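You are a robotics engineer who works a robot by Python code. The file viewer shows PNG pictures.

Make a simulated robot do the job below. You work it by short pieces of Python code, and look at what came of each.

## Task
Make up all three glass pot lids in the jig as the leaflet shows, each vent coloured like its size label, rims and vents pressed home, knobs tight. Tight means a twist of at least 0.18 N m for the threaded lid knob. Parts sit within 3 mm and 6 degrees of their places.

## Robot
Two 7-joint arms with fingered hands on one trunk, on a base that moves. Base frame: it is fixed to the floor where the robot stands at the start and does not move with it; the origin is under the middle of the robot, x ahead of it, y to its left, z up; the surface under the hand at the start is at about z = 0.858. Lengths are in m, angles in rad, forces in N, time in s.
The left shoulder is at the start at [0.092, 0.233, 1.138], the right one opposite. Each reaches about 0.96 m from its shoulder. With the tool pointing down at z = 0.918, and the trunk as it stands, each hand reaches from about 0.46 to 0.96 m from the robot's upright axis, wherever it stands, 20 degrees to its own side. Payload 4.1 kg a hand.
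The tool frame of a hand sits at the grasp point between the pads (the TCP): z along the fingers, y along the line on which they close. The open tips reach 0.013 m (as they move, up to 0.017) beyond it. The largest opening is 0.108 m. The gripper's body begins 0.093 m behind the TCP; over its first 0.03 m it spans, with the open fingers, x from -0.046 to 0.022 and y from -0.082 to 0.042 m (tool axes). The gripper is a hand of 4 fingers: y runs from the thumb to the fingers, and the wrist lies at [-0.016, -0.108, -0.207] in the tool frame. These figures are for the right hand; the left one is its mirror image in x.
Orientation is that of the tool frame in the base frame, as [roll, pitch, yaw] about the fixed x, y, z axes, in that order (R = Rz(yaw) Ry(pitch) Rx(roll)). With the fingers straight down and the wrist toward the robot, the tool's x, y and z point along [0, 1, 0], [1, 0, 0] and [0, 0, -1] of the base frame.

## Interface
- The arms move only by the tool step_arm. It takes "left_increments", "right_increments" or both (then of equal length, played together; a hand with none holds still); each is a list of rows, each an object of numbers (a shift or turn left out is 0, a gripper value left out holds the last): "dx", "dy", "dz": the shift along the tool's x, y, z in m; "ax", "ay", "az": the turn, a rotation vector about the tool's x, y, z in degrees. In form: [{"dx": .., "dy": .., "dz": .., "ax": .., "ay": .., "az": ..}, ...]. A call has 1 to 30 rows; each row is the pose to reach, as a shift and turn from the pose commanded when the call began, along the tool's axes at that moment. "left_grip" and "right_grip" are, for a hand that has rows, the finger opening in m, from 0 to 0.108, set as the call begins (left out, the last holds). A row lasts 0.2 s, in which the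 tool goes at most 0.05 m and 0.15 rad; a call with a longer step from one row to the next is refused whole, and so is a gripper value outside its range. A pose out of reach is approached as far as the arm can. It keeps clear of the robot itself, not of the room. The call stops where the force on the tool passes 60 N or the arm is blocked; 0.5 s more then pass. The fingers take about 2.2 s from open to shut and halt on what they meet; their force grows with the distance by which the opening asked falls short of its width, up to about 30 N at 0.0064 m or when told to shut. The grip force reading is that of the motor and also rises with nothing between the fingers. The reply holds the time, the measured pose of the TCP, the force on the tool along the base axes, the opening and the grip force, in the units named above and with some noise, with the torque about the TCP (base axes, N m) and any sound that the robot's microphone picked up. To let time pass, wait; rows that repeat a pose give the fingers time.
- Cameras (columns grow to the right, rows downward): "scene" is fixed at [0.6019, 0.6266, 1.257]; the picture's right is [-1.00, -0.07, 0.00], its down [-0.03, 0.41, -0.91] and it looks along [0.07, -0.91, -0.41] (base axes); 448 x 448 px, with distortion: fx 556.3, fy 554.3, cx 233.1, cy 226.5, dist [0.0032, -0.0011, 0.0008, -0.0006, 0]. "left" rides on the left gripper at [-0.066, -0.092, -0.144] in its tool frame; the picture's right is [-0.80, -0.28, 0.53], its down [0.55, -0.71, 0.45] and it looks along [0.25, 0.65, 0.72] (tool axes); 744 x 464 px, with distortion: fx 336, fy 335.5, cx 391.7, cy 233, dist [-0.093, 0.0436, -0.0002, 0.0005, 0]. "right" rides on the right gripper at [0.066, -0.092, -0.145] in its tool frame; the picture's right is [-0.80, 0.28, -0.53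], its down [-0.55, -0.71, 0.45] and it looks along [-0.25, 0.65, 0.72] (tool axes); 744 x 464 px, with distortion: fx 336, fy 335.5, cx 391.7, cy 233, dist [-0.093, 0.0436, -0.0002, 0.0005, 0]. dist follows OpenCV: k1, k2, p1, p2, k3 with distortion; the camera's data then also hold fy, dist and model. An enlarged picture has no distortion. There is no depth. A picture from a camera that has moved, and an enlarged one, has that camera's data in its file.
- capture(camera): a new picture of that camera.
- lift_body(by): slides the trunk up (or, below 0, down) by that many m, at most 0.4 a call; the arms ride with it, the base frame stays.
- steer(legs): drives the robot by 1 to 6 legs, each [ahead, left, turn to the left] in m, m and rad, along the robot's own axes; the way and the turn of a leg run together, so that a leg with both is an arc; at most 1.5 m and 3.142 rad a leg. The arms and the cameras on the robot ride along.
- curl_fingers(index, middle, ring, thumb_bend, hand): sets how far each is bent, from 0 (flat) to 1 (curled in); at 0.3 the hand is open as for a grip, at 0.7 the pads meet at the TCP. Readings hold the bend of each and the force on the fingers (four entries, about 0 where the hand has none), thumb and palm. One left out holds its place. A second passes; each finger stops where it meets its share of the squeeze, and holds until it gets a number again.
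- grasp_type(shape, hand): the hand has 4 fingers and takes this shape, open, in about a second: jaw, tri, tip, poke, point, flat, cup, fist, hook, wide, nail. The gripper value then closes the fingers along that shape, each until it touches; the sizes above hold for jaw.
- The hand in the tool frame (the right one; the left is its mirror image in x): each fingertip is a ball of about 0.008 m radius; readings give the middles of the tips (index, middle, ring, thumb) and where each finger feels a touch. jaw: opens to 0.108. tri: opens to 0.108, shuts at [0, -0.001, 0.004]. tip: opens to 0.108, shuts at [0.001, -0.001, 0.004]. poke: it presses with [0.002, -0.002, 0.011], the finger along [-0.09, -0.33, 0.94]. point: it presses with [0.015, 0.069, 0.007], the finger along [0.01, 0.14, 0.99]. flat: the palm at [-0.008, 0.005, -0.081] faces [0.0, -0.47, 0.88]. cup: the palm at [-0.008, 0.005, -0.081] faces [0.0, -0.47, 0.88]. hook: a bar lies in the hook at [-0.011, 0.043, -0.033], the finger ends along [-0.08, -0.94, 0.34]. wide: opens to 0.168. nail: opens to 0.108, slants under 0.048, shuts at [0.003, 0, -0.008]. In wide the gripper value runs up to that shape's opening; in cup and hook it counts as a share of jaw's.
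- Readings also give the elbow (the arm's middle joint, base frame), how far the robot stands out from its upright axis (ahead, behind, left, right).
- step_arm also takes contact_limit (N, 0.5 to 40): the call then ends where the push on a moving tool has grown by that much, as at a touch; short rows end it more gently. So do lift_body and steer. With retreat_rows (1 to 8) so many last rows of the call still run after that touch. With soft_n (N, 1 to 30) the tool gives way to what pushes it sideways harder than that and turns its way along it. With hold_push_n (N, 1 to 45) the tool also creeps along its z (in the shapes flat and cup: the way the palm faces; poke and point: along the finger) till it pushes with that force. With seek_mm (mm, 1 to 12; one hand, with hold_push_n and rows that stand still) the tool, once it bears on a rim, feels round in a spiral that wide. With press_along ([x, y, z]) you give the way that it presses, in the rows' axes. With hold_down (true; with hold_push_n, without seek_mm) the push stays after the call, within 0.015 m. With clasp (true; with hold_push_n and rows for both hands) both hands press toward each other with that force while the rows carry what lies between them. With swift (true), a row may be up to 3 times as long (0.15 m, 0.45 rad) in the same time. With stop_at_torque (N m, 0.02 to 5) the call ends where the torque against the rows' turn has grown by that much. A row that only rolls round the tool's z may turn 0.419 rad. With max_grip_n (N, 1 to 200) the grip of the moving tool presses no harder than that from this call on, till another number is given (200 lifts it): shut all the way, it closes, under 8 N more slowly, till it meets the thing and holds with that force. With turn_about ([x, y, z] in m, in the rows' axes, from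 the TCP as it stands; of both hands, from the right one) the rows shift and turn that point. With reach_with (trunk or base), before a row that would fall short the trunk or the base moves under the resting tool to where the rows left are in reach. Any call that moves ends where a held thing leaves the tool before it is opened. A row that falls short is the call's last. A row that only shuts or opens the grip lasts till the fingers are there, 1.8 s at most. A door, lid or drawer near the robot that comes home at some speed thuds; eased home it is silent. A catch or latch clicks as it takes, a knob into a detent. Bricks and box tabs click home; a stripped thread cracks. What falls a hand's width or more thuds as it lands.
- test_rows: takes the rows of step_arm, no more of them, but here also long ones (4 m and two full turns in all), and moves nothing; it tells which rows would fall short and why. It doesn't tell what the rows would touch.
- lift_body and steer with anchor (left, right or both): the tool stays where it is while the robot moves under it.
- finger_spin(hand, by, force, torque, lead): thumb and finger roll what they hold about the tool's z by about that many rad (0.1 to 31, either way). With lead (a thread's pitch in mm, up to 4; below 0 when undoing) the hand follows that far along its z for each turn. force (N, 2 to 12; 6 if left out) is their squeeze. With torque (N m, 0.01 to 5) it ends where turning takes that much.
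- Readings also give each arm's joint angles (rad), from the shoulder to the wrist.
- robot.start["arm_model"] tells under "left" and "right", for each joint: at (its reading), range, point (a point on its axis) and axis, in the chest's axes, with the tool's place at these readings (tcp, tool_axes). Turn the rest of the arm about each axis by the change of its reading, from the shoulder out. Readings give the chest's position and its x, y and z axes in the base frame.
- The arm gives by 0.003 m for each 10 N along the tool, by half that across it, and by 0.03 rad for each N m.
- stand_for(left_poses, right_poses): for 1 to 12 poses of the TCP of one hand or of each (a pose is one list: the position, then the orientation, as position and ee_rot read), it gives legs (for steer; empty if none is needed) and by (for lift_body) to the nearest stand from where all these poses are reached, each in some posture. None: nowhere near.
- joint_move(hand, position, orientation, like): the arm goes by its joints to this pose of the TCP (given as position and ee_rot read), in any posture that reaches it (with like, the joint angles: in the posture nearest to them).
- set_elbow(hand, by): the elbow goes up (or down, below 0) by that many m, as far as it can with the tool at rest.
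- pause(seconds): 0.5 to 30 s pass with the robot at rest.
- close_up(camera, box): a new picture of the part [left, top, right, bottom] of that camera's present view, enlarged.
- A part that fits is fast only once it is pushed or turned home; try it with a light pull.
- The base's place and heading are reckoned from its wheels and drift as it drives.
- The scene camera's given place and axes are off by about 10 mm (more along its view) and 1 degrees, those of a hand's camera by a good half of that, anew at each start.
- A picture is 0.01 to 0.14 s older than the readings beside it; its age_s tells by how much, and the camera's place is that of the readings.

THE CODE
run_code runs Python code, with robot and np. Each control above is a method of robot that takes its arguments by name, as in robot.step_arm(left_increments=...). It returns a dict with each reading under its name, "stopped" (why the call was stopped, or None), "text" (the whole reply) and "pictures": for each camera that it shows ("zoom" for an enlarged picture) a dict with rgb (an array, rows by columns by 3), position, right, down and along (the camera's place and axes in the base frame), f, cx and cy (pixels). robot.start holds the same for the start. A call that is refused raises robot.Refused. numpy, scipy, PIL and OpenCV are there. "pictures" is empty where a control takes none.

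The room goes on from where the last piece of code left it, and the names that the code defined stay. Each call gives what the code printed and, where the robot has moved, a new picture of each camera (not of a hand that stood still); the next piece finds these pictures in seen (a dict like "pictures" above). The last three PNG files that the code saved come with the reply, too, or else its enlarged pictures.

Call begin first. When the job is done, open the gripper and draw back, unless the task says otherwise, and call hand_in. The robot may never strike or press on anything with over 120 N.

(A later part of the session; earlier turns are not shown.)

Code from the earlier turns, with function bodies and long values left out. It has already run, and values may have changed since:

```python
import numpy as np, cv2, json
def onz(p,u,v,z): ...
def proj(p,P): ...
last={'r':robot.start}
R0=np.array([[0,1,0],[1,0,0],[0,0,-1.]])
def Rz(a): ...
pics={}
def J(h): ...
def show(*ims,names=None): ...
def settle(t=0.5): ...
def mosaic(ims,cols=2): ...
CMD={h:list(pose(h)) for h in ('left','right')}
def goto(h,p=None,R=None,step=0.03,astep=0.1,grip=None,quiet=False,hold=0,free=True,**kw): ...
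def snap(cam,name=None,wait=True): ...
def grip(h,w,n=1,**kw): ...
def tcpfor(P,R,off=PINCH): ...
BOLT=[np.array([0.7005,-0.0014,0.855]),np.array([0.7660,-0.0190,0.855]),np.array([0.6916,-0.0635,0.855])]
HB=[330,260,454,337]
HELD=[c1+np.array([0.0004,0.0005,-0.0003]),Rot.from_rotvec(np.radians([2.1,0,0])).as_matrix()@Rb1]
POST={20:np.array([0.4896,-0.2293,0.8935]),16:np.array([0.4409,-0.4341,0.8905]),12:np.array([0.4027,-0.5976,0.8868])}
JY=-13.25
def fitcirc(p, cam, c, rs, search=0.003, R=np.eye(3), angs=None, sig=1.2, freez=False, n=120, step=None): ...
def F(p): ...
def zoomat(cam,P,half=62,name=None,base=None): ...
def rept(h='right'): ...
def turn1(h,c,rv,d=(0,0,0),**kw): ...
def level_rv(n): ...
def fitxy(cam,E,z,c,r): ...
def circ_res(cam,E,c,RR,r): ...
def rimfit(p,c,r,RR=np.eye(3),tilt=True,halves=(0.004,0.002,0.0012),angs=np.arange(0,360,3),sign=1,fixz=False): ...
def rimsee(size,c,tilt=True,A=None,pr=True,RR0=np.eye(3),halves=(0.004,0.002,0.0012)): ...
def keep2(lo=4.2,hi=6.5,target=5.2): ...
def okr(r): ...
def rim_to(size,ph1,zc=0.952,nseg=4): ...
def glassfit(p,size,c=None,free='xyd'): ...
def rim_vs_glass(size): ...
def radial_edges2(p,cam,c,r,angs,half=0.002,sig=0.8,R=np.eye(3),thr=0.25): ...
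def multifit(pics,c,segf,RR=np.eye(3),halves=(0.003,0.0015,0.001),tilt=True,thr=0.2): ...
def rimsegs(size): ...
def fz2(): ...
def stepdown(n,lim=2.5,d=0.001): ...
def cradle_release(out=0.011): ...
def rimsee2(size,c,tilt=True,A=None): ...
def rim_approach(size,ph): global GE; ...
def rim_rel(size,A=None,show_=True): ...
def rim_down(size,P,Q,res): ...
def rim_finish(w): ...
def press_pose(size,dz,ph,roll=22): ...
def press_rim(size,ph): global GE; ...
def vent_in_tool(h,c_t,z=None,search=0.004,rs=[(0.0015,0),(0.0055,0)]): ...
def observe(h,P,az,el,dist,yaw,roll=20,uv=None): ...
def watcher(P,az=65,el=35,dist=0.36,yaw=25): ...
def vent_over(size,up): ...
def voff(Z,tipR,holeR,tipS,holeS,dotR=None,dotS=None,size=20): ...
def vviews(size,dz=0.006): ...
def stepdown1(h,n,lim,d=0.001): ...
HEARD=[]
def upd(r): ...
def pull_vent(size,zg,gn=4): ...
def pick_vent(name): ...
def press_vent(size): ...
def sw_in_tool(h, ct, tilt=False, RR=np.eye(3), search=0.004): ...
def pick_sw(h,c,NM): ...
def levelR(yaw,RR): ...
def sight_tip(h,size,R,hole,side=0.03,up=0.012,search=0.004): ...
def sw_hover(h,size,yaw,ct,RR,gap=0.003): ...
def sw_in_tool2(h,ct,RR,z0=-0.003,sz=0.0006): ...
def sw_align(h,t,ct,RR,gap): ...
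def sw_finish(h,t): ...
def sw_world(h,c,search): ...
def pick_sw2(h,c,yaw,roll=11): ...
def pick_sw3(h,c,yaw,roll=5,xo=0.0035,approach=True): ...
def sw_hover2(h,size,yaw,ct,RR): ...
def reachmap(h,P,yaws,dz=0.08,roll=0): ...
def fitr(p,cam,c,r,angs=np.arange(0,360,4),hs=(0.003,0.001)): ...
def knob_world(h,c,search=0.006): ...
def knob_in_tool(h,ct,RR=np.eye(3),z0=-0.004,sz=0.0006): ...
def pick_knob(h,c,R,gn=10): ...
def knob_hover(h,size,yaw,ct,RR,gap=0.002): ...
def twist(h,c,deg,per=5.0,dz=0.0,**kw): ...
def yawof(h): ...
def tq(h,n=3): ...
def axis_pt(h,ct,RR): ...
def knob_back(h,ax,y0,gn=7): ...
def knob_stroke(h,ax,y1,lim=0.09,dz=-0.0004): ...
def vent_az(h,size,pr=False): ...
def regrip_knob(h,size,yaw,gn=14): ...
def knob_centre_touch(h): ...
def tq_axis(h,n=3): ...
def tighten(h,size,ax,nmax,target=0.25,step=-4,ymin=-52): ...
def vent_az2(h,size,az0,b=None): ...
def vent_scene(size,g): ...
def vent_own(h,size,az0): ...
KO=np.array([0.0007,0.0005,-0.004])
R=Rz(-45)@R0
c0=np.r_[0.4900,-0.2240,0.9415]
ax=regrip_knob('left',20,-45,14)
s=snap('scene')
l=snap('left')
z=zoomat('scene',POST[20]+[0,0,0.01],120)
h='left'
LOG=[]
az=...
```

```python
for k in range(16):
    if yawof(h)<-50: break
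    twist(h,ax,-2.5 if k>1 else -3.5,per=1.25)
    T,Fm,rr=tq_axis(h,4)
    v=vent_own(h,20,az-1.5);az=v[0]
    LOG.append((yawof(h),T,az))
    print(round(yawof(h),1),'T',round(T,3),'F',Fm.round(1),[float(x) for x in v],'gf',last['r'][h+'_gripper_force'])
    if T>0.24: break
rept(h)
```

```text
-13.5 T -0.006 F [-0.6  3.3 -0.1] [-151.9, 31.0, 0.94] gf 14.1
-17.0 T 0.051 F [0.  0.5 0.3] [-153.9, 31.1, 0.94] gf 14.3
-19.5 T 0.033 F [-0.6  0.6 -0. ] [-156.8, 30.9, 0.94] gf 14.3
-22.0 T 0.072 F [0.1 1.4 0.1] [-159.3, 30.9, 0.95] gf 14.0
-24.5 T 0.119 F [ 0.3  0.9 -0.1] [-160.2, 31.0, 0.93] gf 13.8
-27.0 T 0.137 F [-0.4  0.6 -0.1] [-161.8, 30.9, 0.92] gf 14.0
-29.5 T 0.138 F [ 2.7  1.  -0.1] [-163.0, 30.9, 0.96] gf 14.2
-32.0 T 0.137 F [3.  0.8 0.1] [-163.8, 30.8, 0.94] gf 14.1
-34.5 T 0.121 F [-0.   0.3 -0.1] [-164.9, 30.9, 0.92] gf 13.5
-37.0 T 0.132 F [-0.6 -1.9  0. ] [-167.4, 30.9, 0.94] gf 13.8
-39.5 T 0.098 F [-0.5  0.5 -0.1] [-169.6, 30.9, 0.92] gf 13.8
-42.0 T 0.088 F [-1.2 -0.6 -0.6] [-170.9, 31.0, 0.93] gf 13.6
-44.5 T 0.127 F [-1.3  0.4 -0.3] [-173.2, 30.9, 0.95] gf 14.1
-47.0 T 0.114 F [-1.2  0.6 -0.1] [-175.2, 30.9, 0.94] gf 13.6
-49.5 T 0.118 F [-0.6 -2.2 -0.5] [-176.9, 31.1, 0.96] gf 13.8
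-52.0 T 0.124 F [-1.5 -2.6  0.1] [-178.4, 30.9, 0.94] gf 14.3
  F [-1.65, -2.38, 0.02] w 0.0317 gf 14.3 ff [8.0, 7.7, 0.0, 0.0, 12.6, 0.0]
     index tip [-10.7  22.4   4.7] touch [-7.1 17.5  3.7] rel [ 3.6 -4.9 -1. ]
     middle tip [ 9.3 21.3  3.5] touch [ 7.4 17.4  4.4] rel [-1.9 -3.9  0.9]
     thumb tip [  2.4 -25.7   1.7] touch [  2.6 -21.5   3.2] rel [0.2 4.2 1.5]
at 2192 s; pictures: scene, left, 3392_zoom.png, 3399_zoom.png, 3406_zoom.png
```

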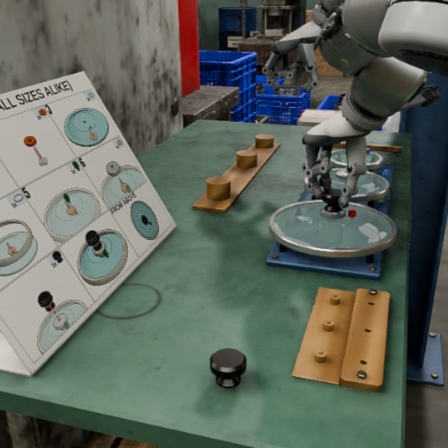

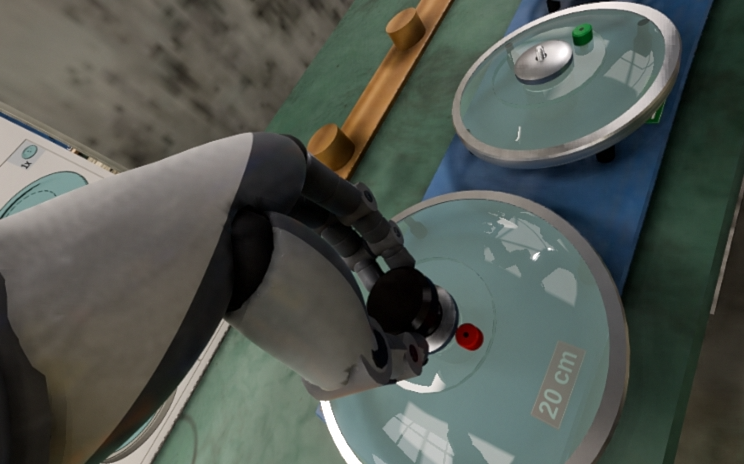

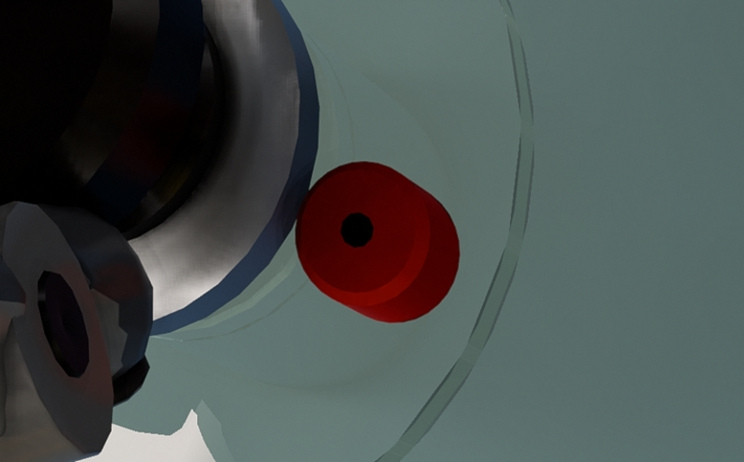

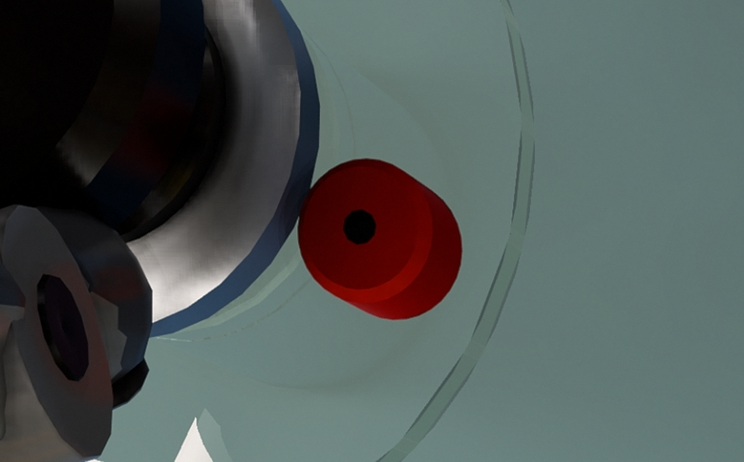

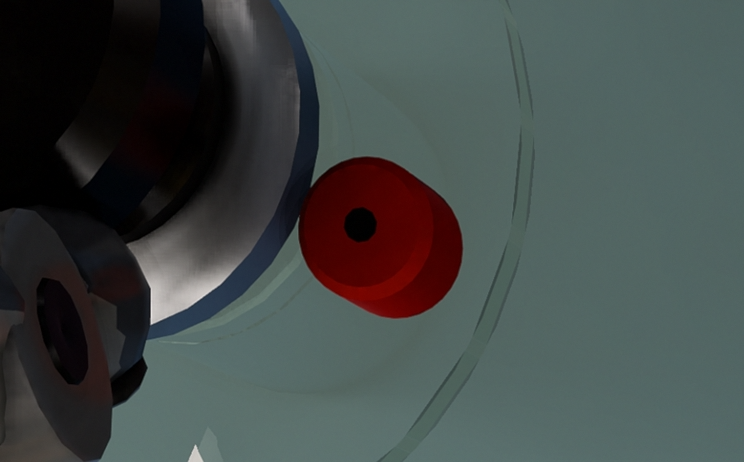

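```python
import os
L=sorted(os.listdir('pics'),key=lambda s:(len(s),s));print(len(L),L[:20],L[-10:])
import cv2
def lab(n):
    im=pics[n]['rgb'].copy();im=cv2.resize(im,(480,300));cv2.putText(im,n,(5,20),0,0.7,(255,255,0),2);return im
show(mosaic([lab(n) for n in ['z1','z2','z3','k0','k1','k2','k3','k4','k5','k7','k8','k10','k11','m0','m1','m2','m3','m4','m5','m6']],4),mosaic([lab(n) for n in ['bolt0_0','bolt1_0','bolt2_0','bolt0_1','bolt1_1','bolt2_1','bw0','bw1','leaf1','leaf2','o1_0','o1_1']],4))
```

```text
3394 ['000_left.png', '001_left.png', '002_zoom.png', '003_zoom.png', '004_zoom.png', '005_zoom.png', '006_zoom.png', '012_left.png', '014_left.png', '019_left.png', '026_left.png', '029_zoom.png', '030_zoom.png', '035_zoom.png', '036_left.png', '055_left.png', '057_zoom.png', '058_zoom.png', '059_zoom.png', '071_left.png'] ['3224_right.json', '3224_scene.json', '3226_scene.json', '3229_scene.json', '3231_right.json', '3231_scene.json', '3294_right.json', '3294_scene.json', '3407_right.json', '3407_scene.json']
at 2192 s; pictures: show0.png, show1.png
```

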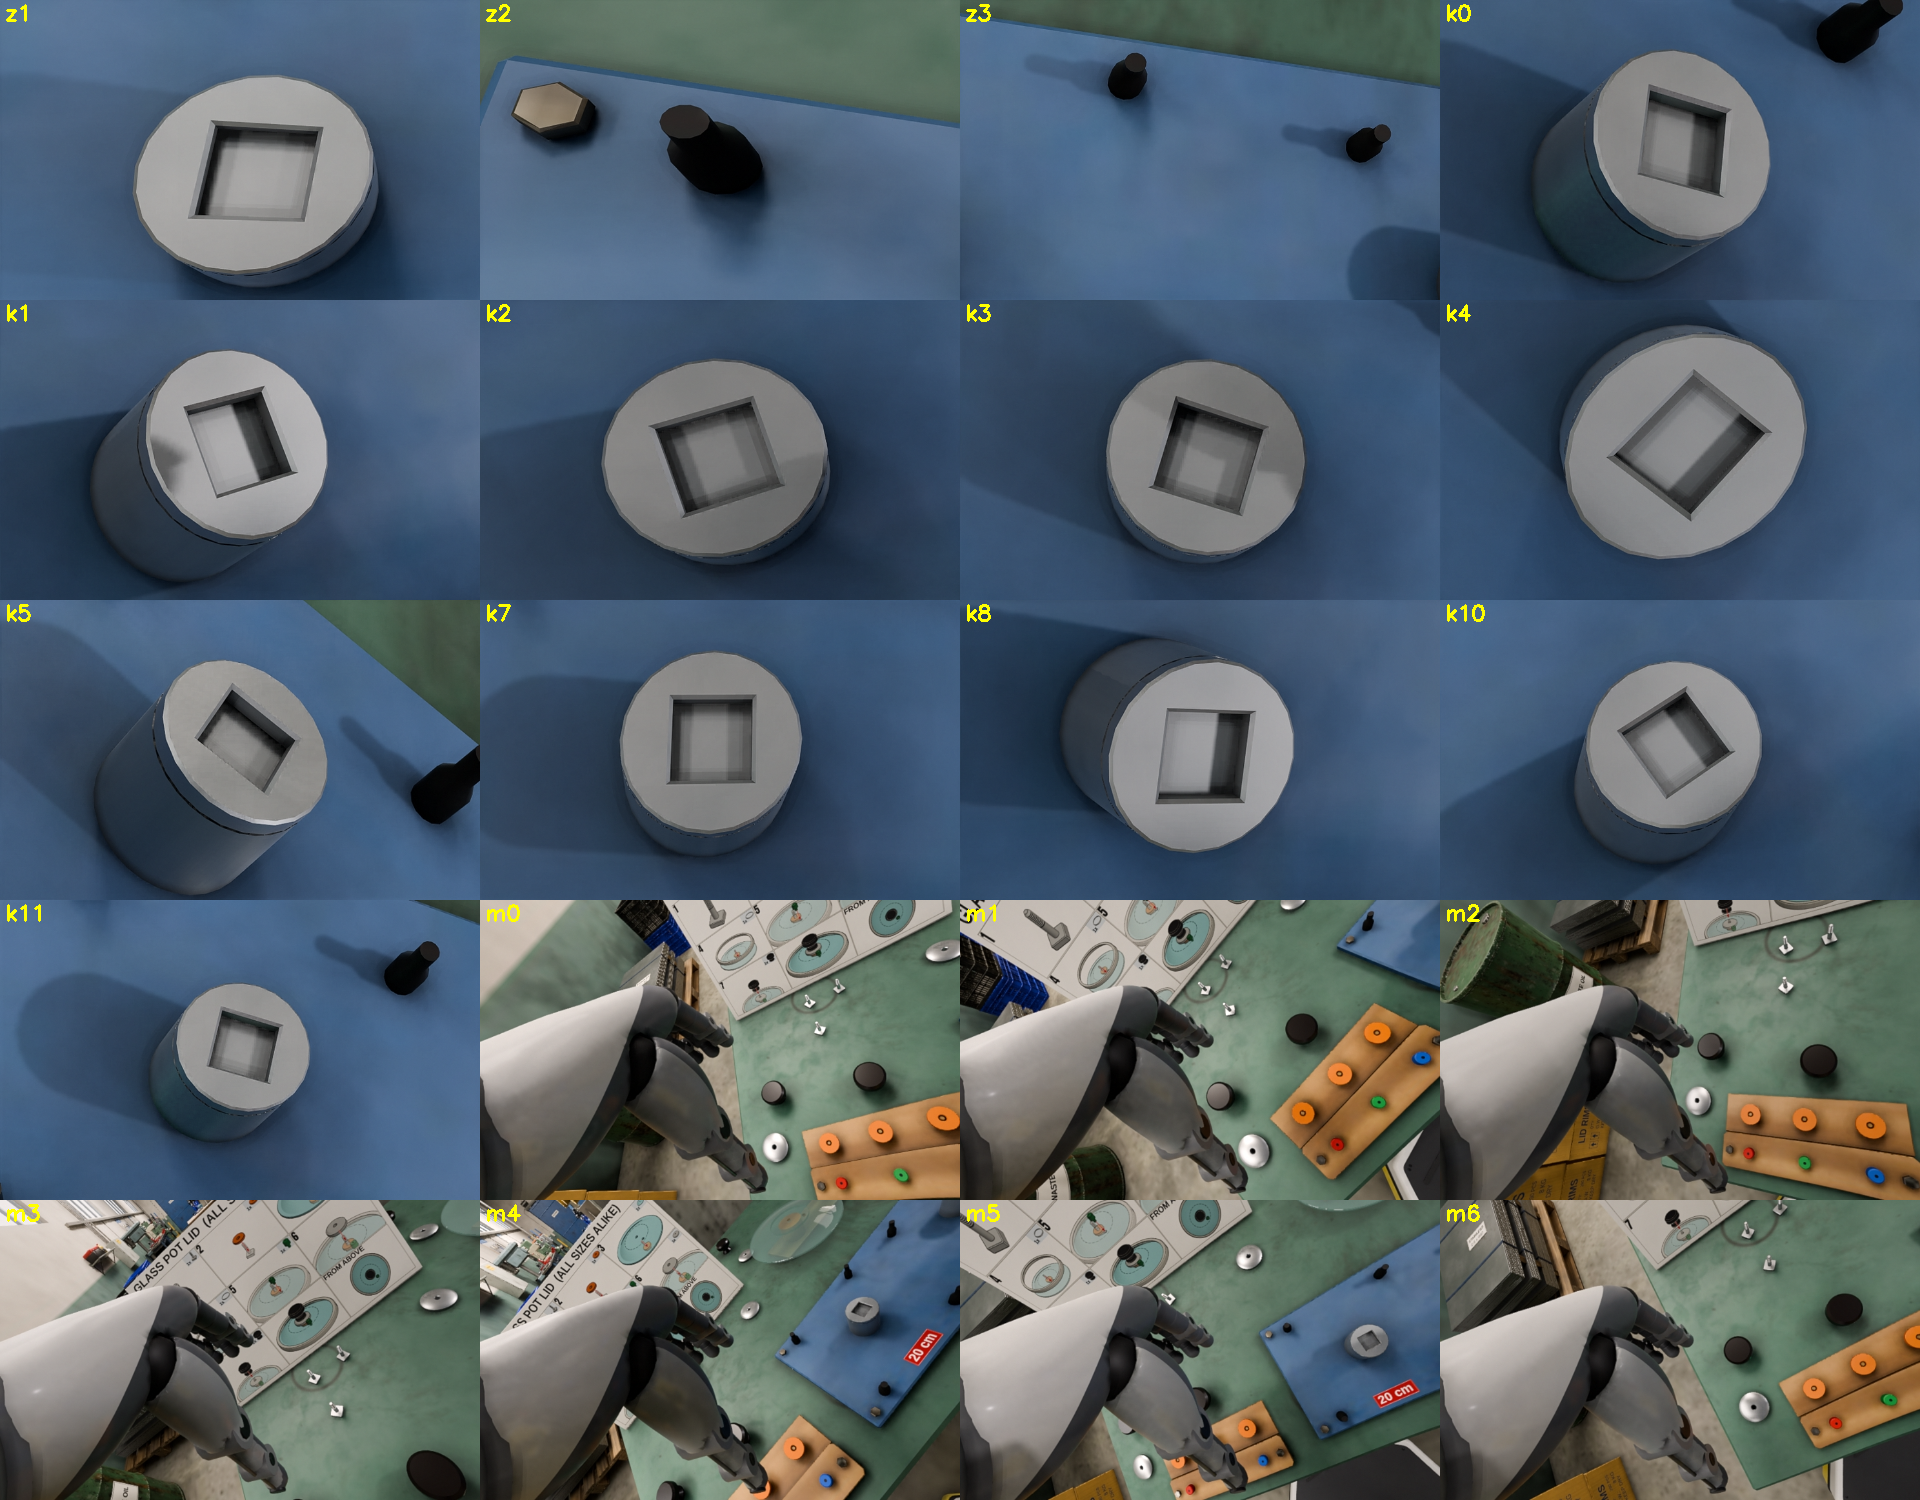

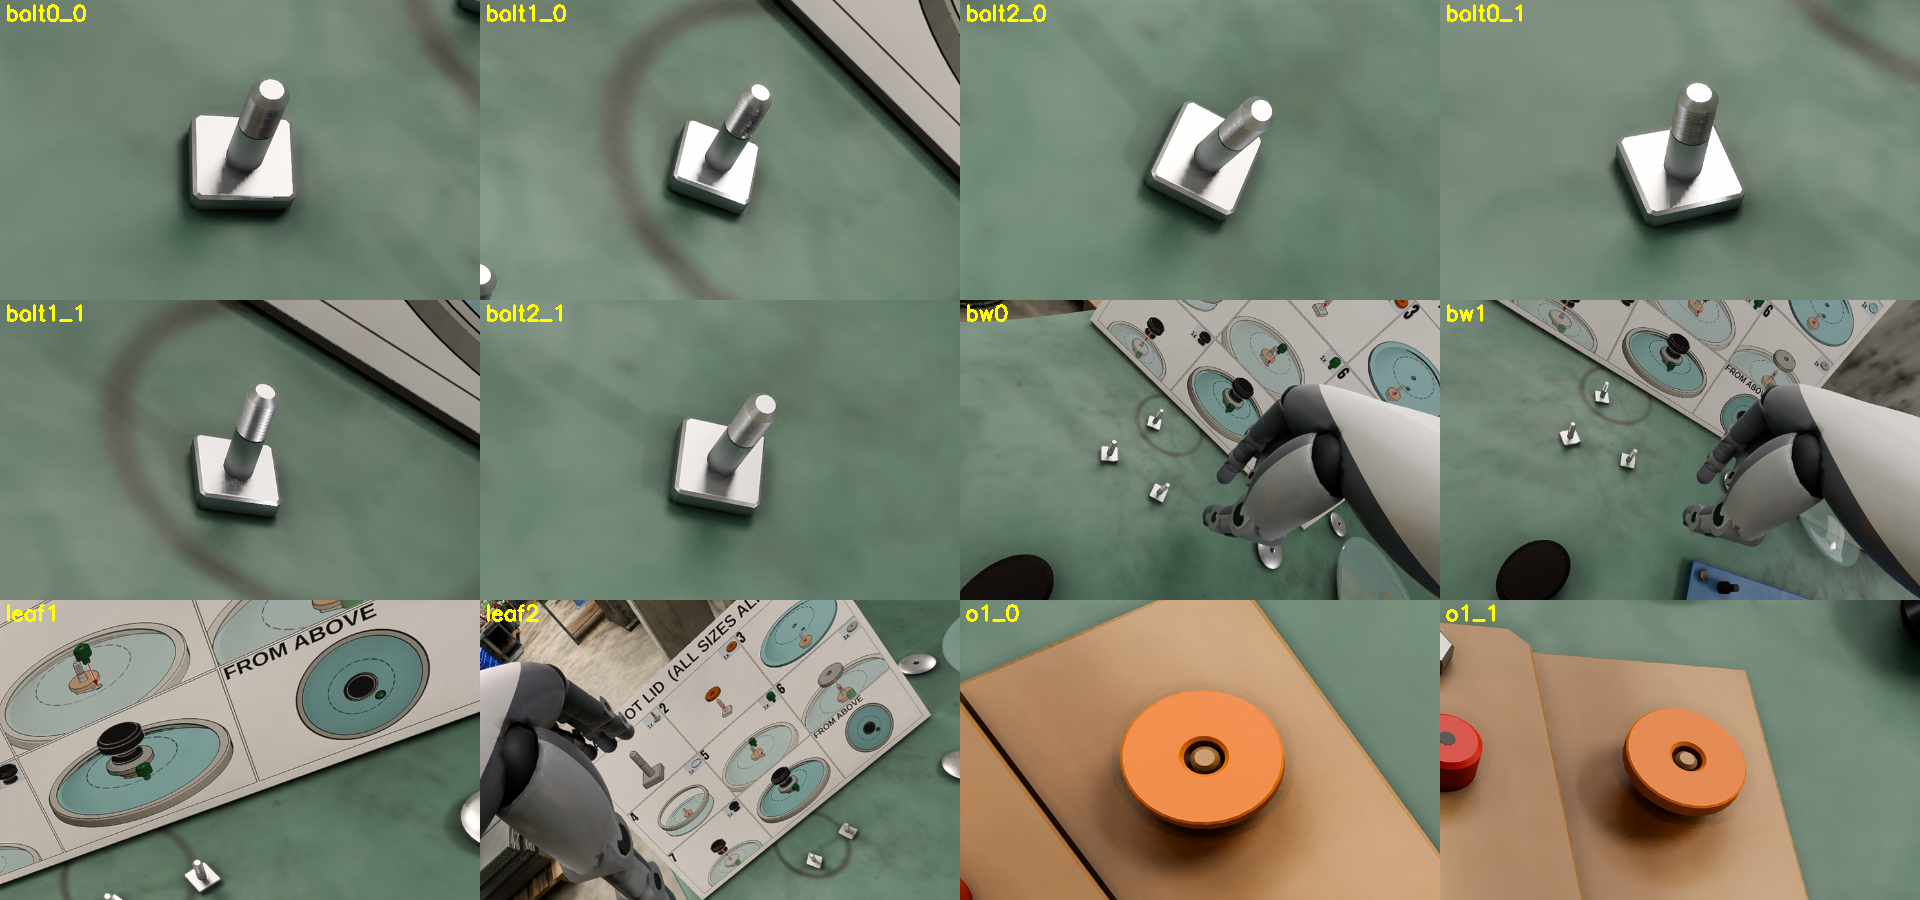

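```python
from PIL import Image
Zs=sorted([f for f in os.listdir('pics') if f.endswith('_zoom.png')],key=lambda s:int(s.split('_')[0]))
print(len(Zs))
def th(f,w=192,h_=120):
    im=cv2.resize(np.array(Image.open('pics/'+f).convert('RGB')),(w,h_));cv2.putText(im,f.split('_')[0],(3,14),0,0.5,(255,255,0),1);return im
show(mosaic([th(f) for f in Zs[40:160]],10))
```

```text
562
at 2192 s; pictures: show0.png
```

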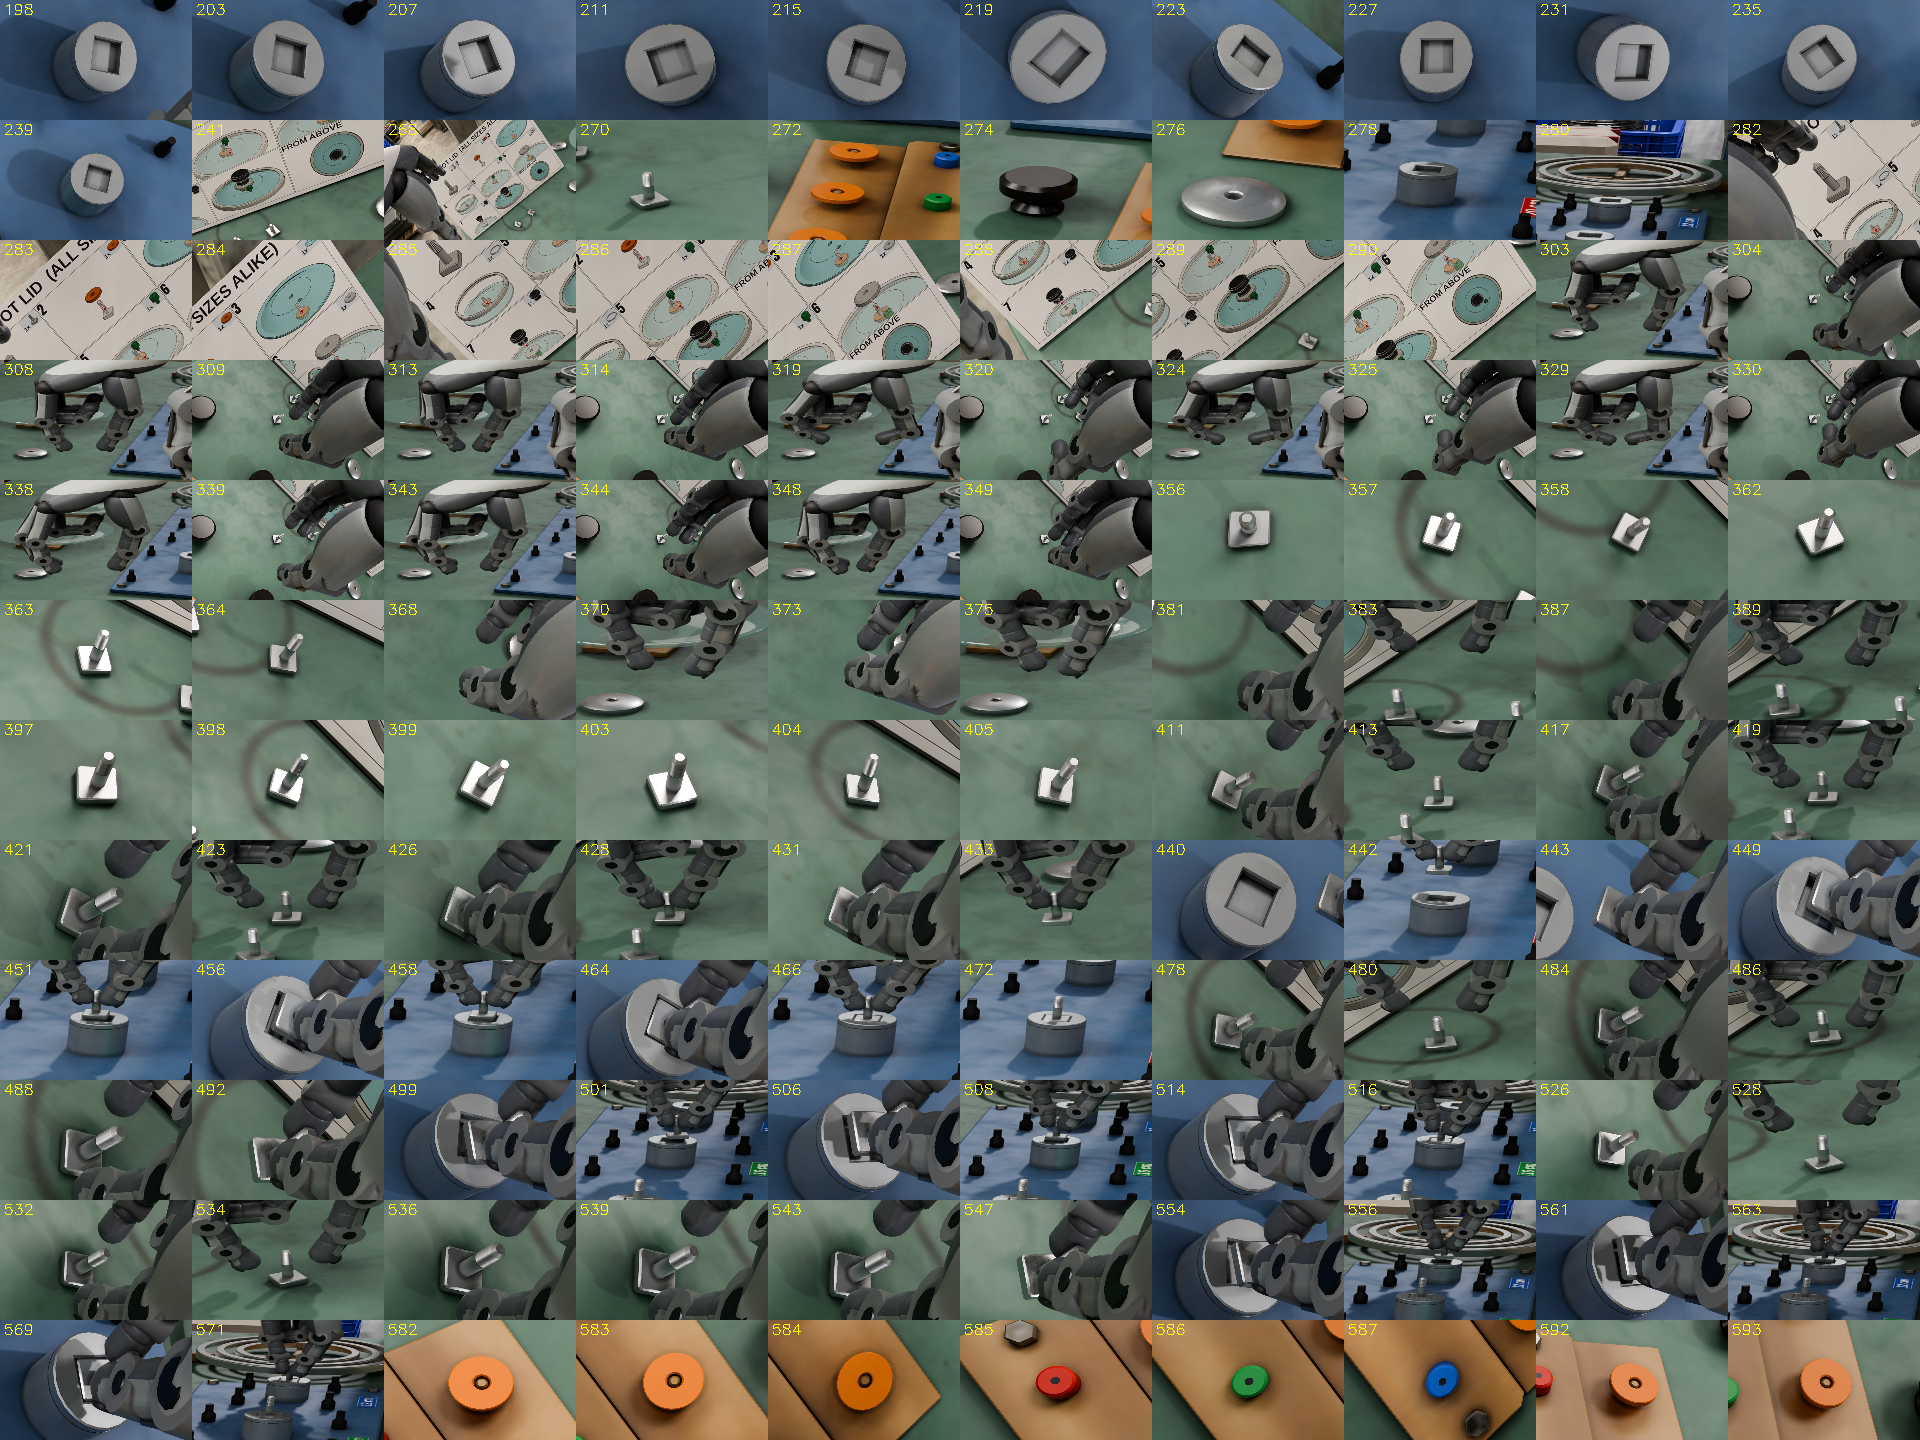

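```python
ld=lambda n: np.array(Image.open('pics/%03d_zoom.png'%n).convert('RGB'))
show(mosaic([ld(464),ld(472),ld(514),ld(569)]),mosaic([th(f) for f in Zs[160:240]],10))
print(HB,BOLT,HELD if 'HELD' in globals() else None)
```

```text
[330, 260, 454, 337] [array([ 0.7005, -0.0014,  0.855 ]), array([ 0.766, -0.019,  0.855]), array([ 0.6916, -0.0635,  0.855 ])] [array([0.0014, 0.0011, 0.0193]), array([[ 0.0429,  0.9991, -0.0008],
       [ 0.9984, -0.0428,  0.0366],
       [ 0.0366, -0.0024, -0.9993]])]
at 2192 s; pictures: show0.png, show1.png
```

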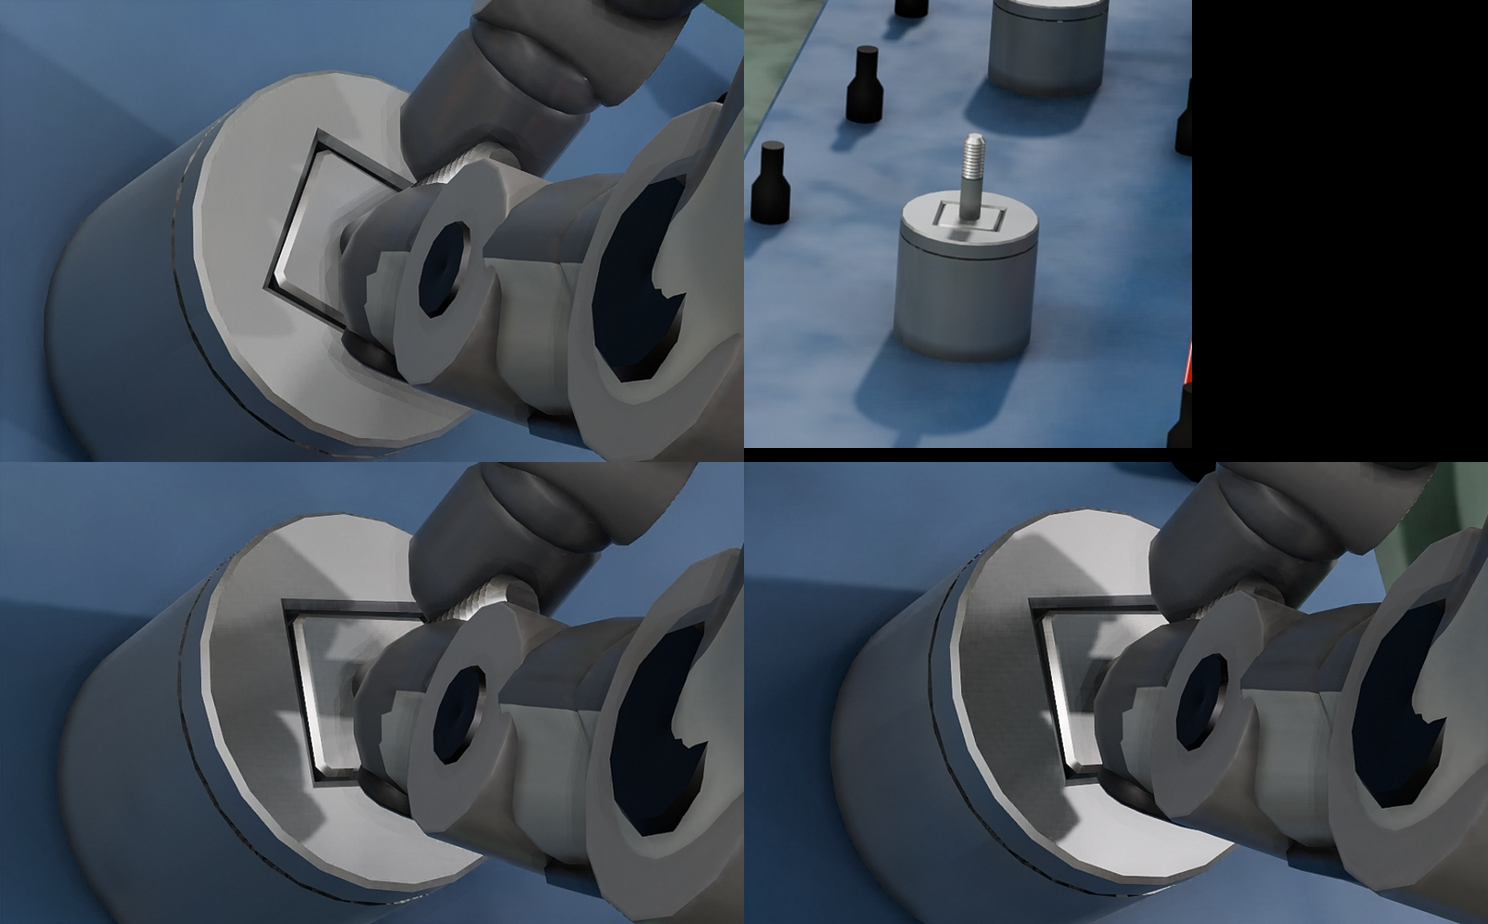

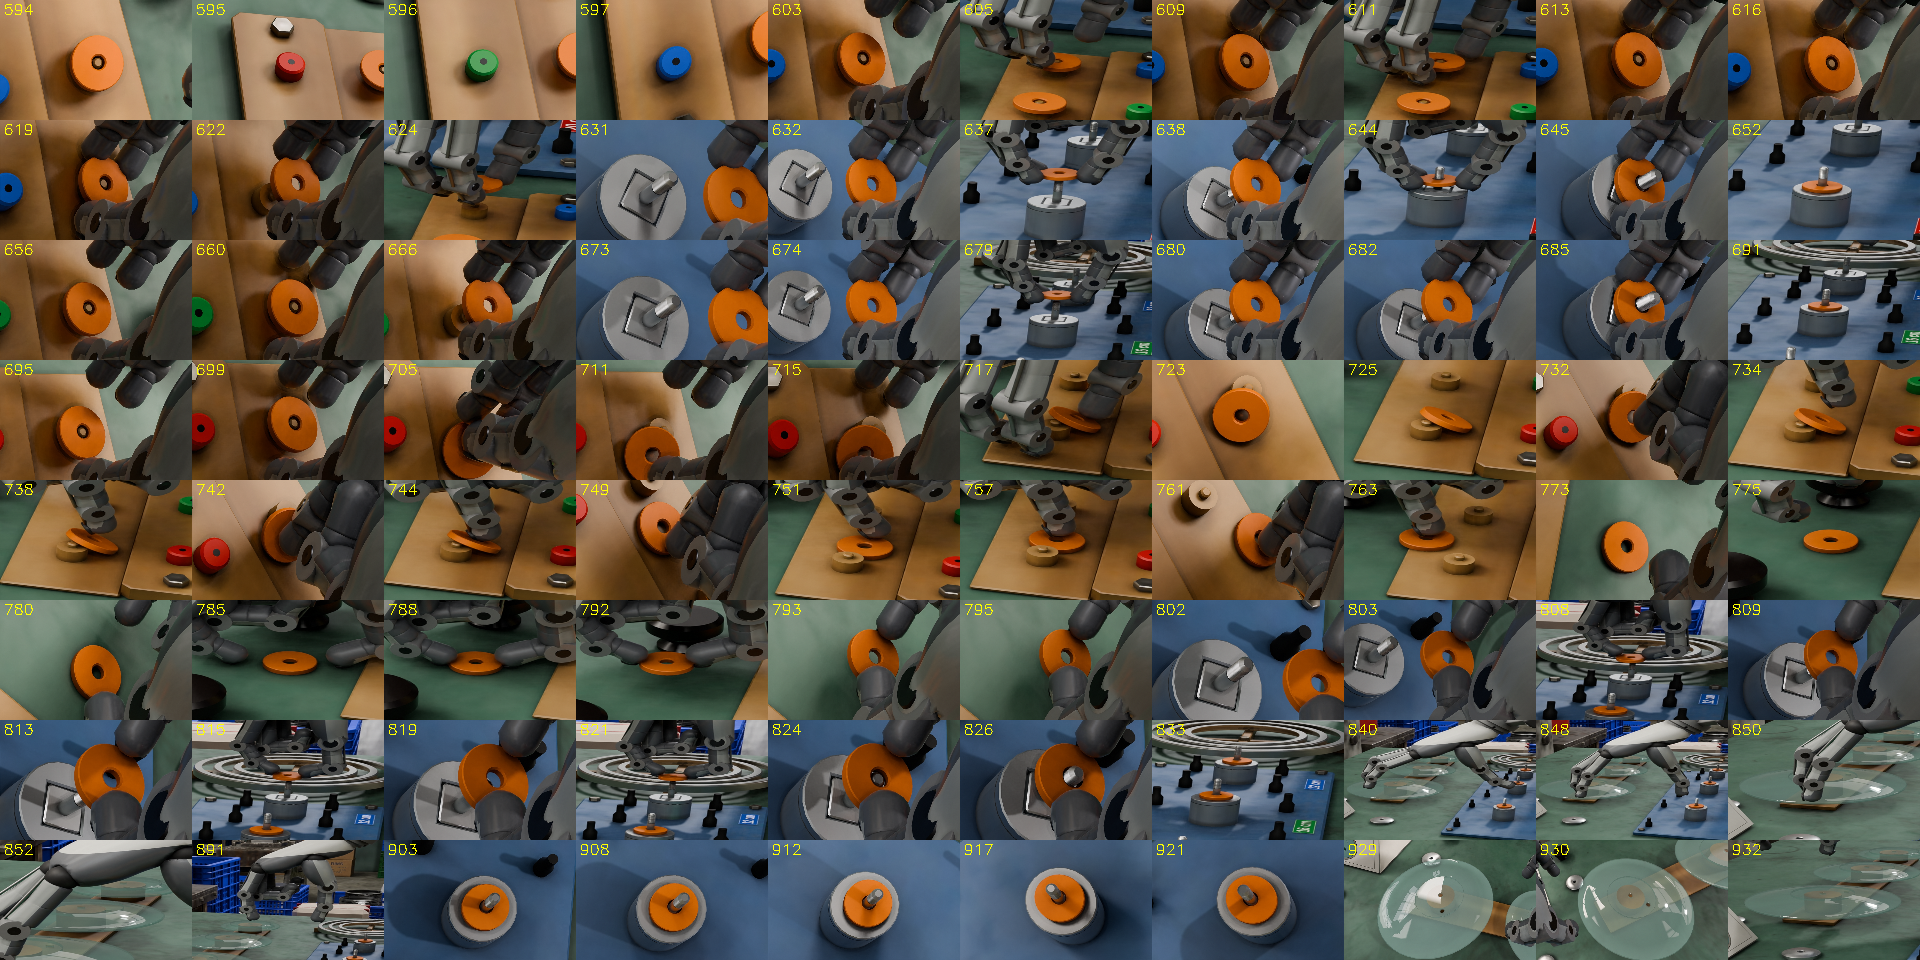

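```python
show(mosaic([ld(631),ld(673),ld(802),ld(652)]))
```

```text
at 2192 s; pictures: show0.png
```

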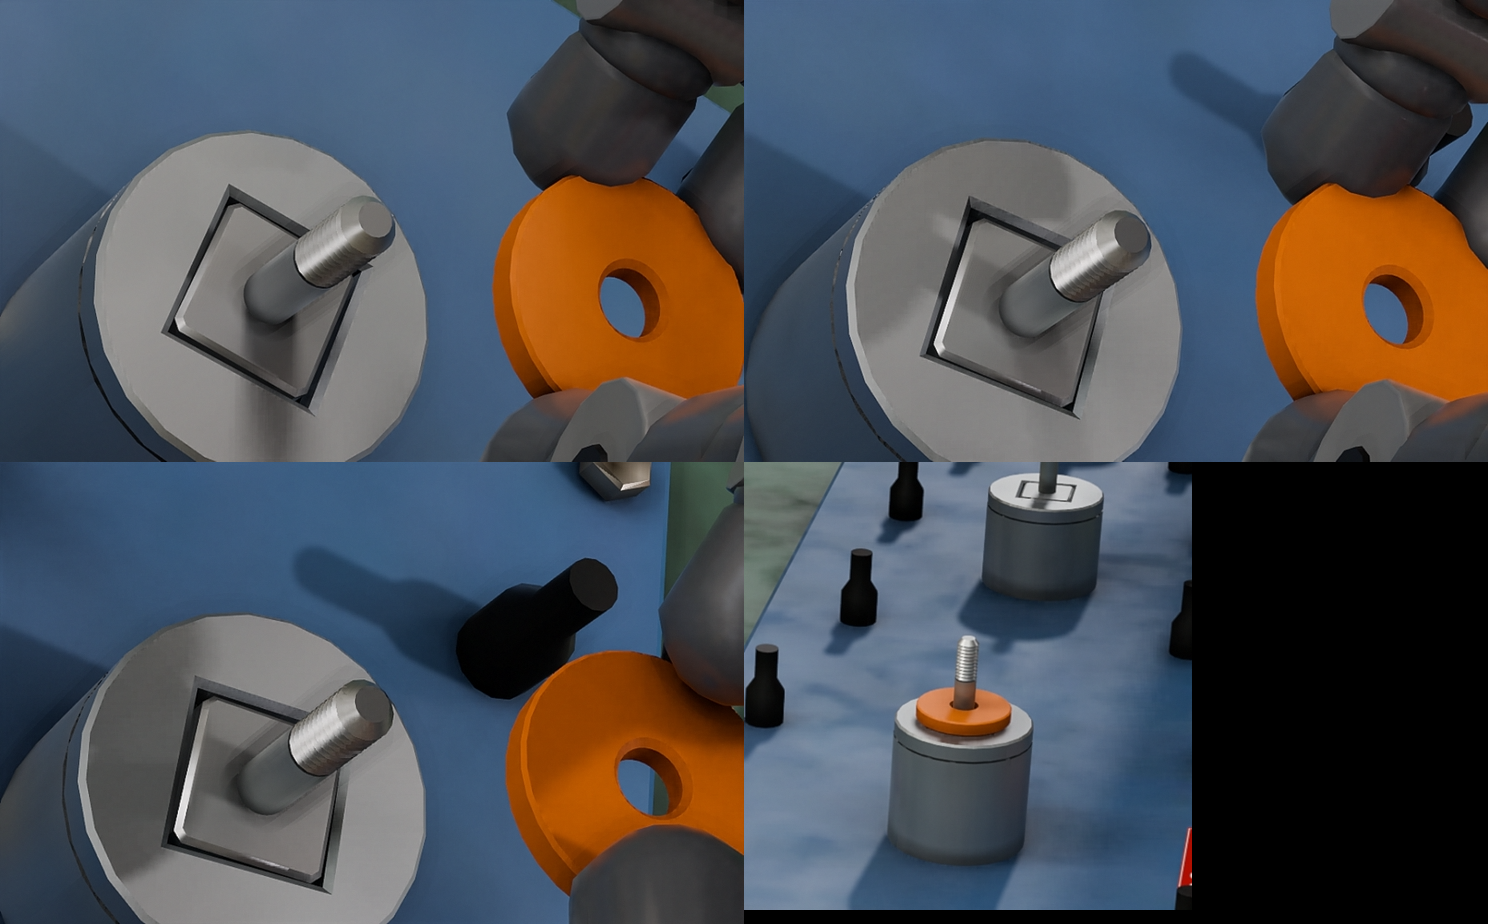

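```python
print(HEARD)
twist(h,ax,4.5,per=1.25);print(tq_axis(h,3)[:2],vent_own(h,20,az))
grip(h,0.048,n=2);grip(h,0.048,n=1);settle()
print('open',vent_own(h,20,az))
okr(twist(h,ax,-20-yawof(h),per=10));settle()
print(vent_own(h,20,az));vent_az2(h,20,az)
c,im=knob_world(h,np.r_[POST[20][:2],POST[20][2]+0.0465],0.004)
z=zoomat('scene',POST[20]+[0,0,0.01],75);show(im,z)
```

```text
[(1447.7, 'heard: snap'), (1536.7, 'heard: snap')]
(np.float64(0.0022862471364121025), array([ 2.0233,  0.4   , -0.24  ])) (np.float64(-176.0), np.float64(30.8), np.float64(0.95))
open (np.float64(-175.9), np.float64(31.0), np.float64(0.92))
(np.float64(-176.0), np.float64(31.0), np.float64(0.94))
  vent az -176.4 r 0.031 0.97 rim [ 0.4894 -0.2251  0.8902] [-0.1 -0.2]
  knob [ 0.4902 -0.2248  0.9415] r 0.0171 0.99 0.054 85 [0.1 0.1 0. ]
at 2200 s; pictures: scene, left, show0.png, show1.png
```

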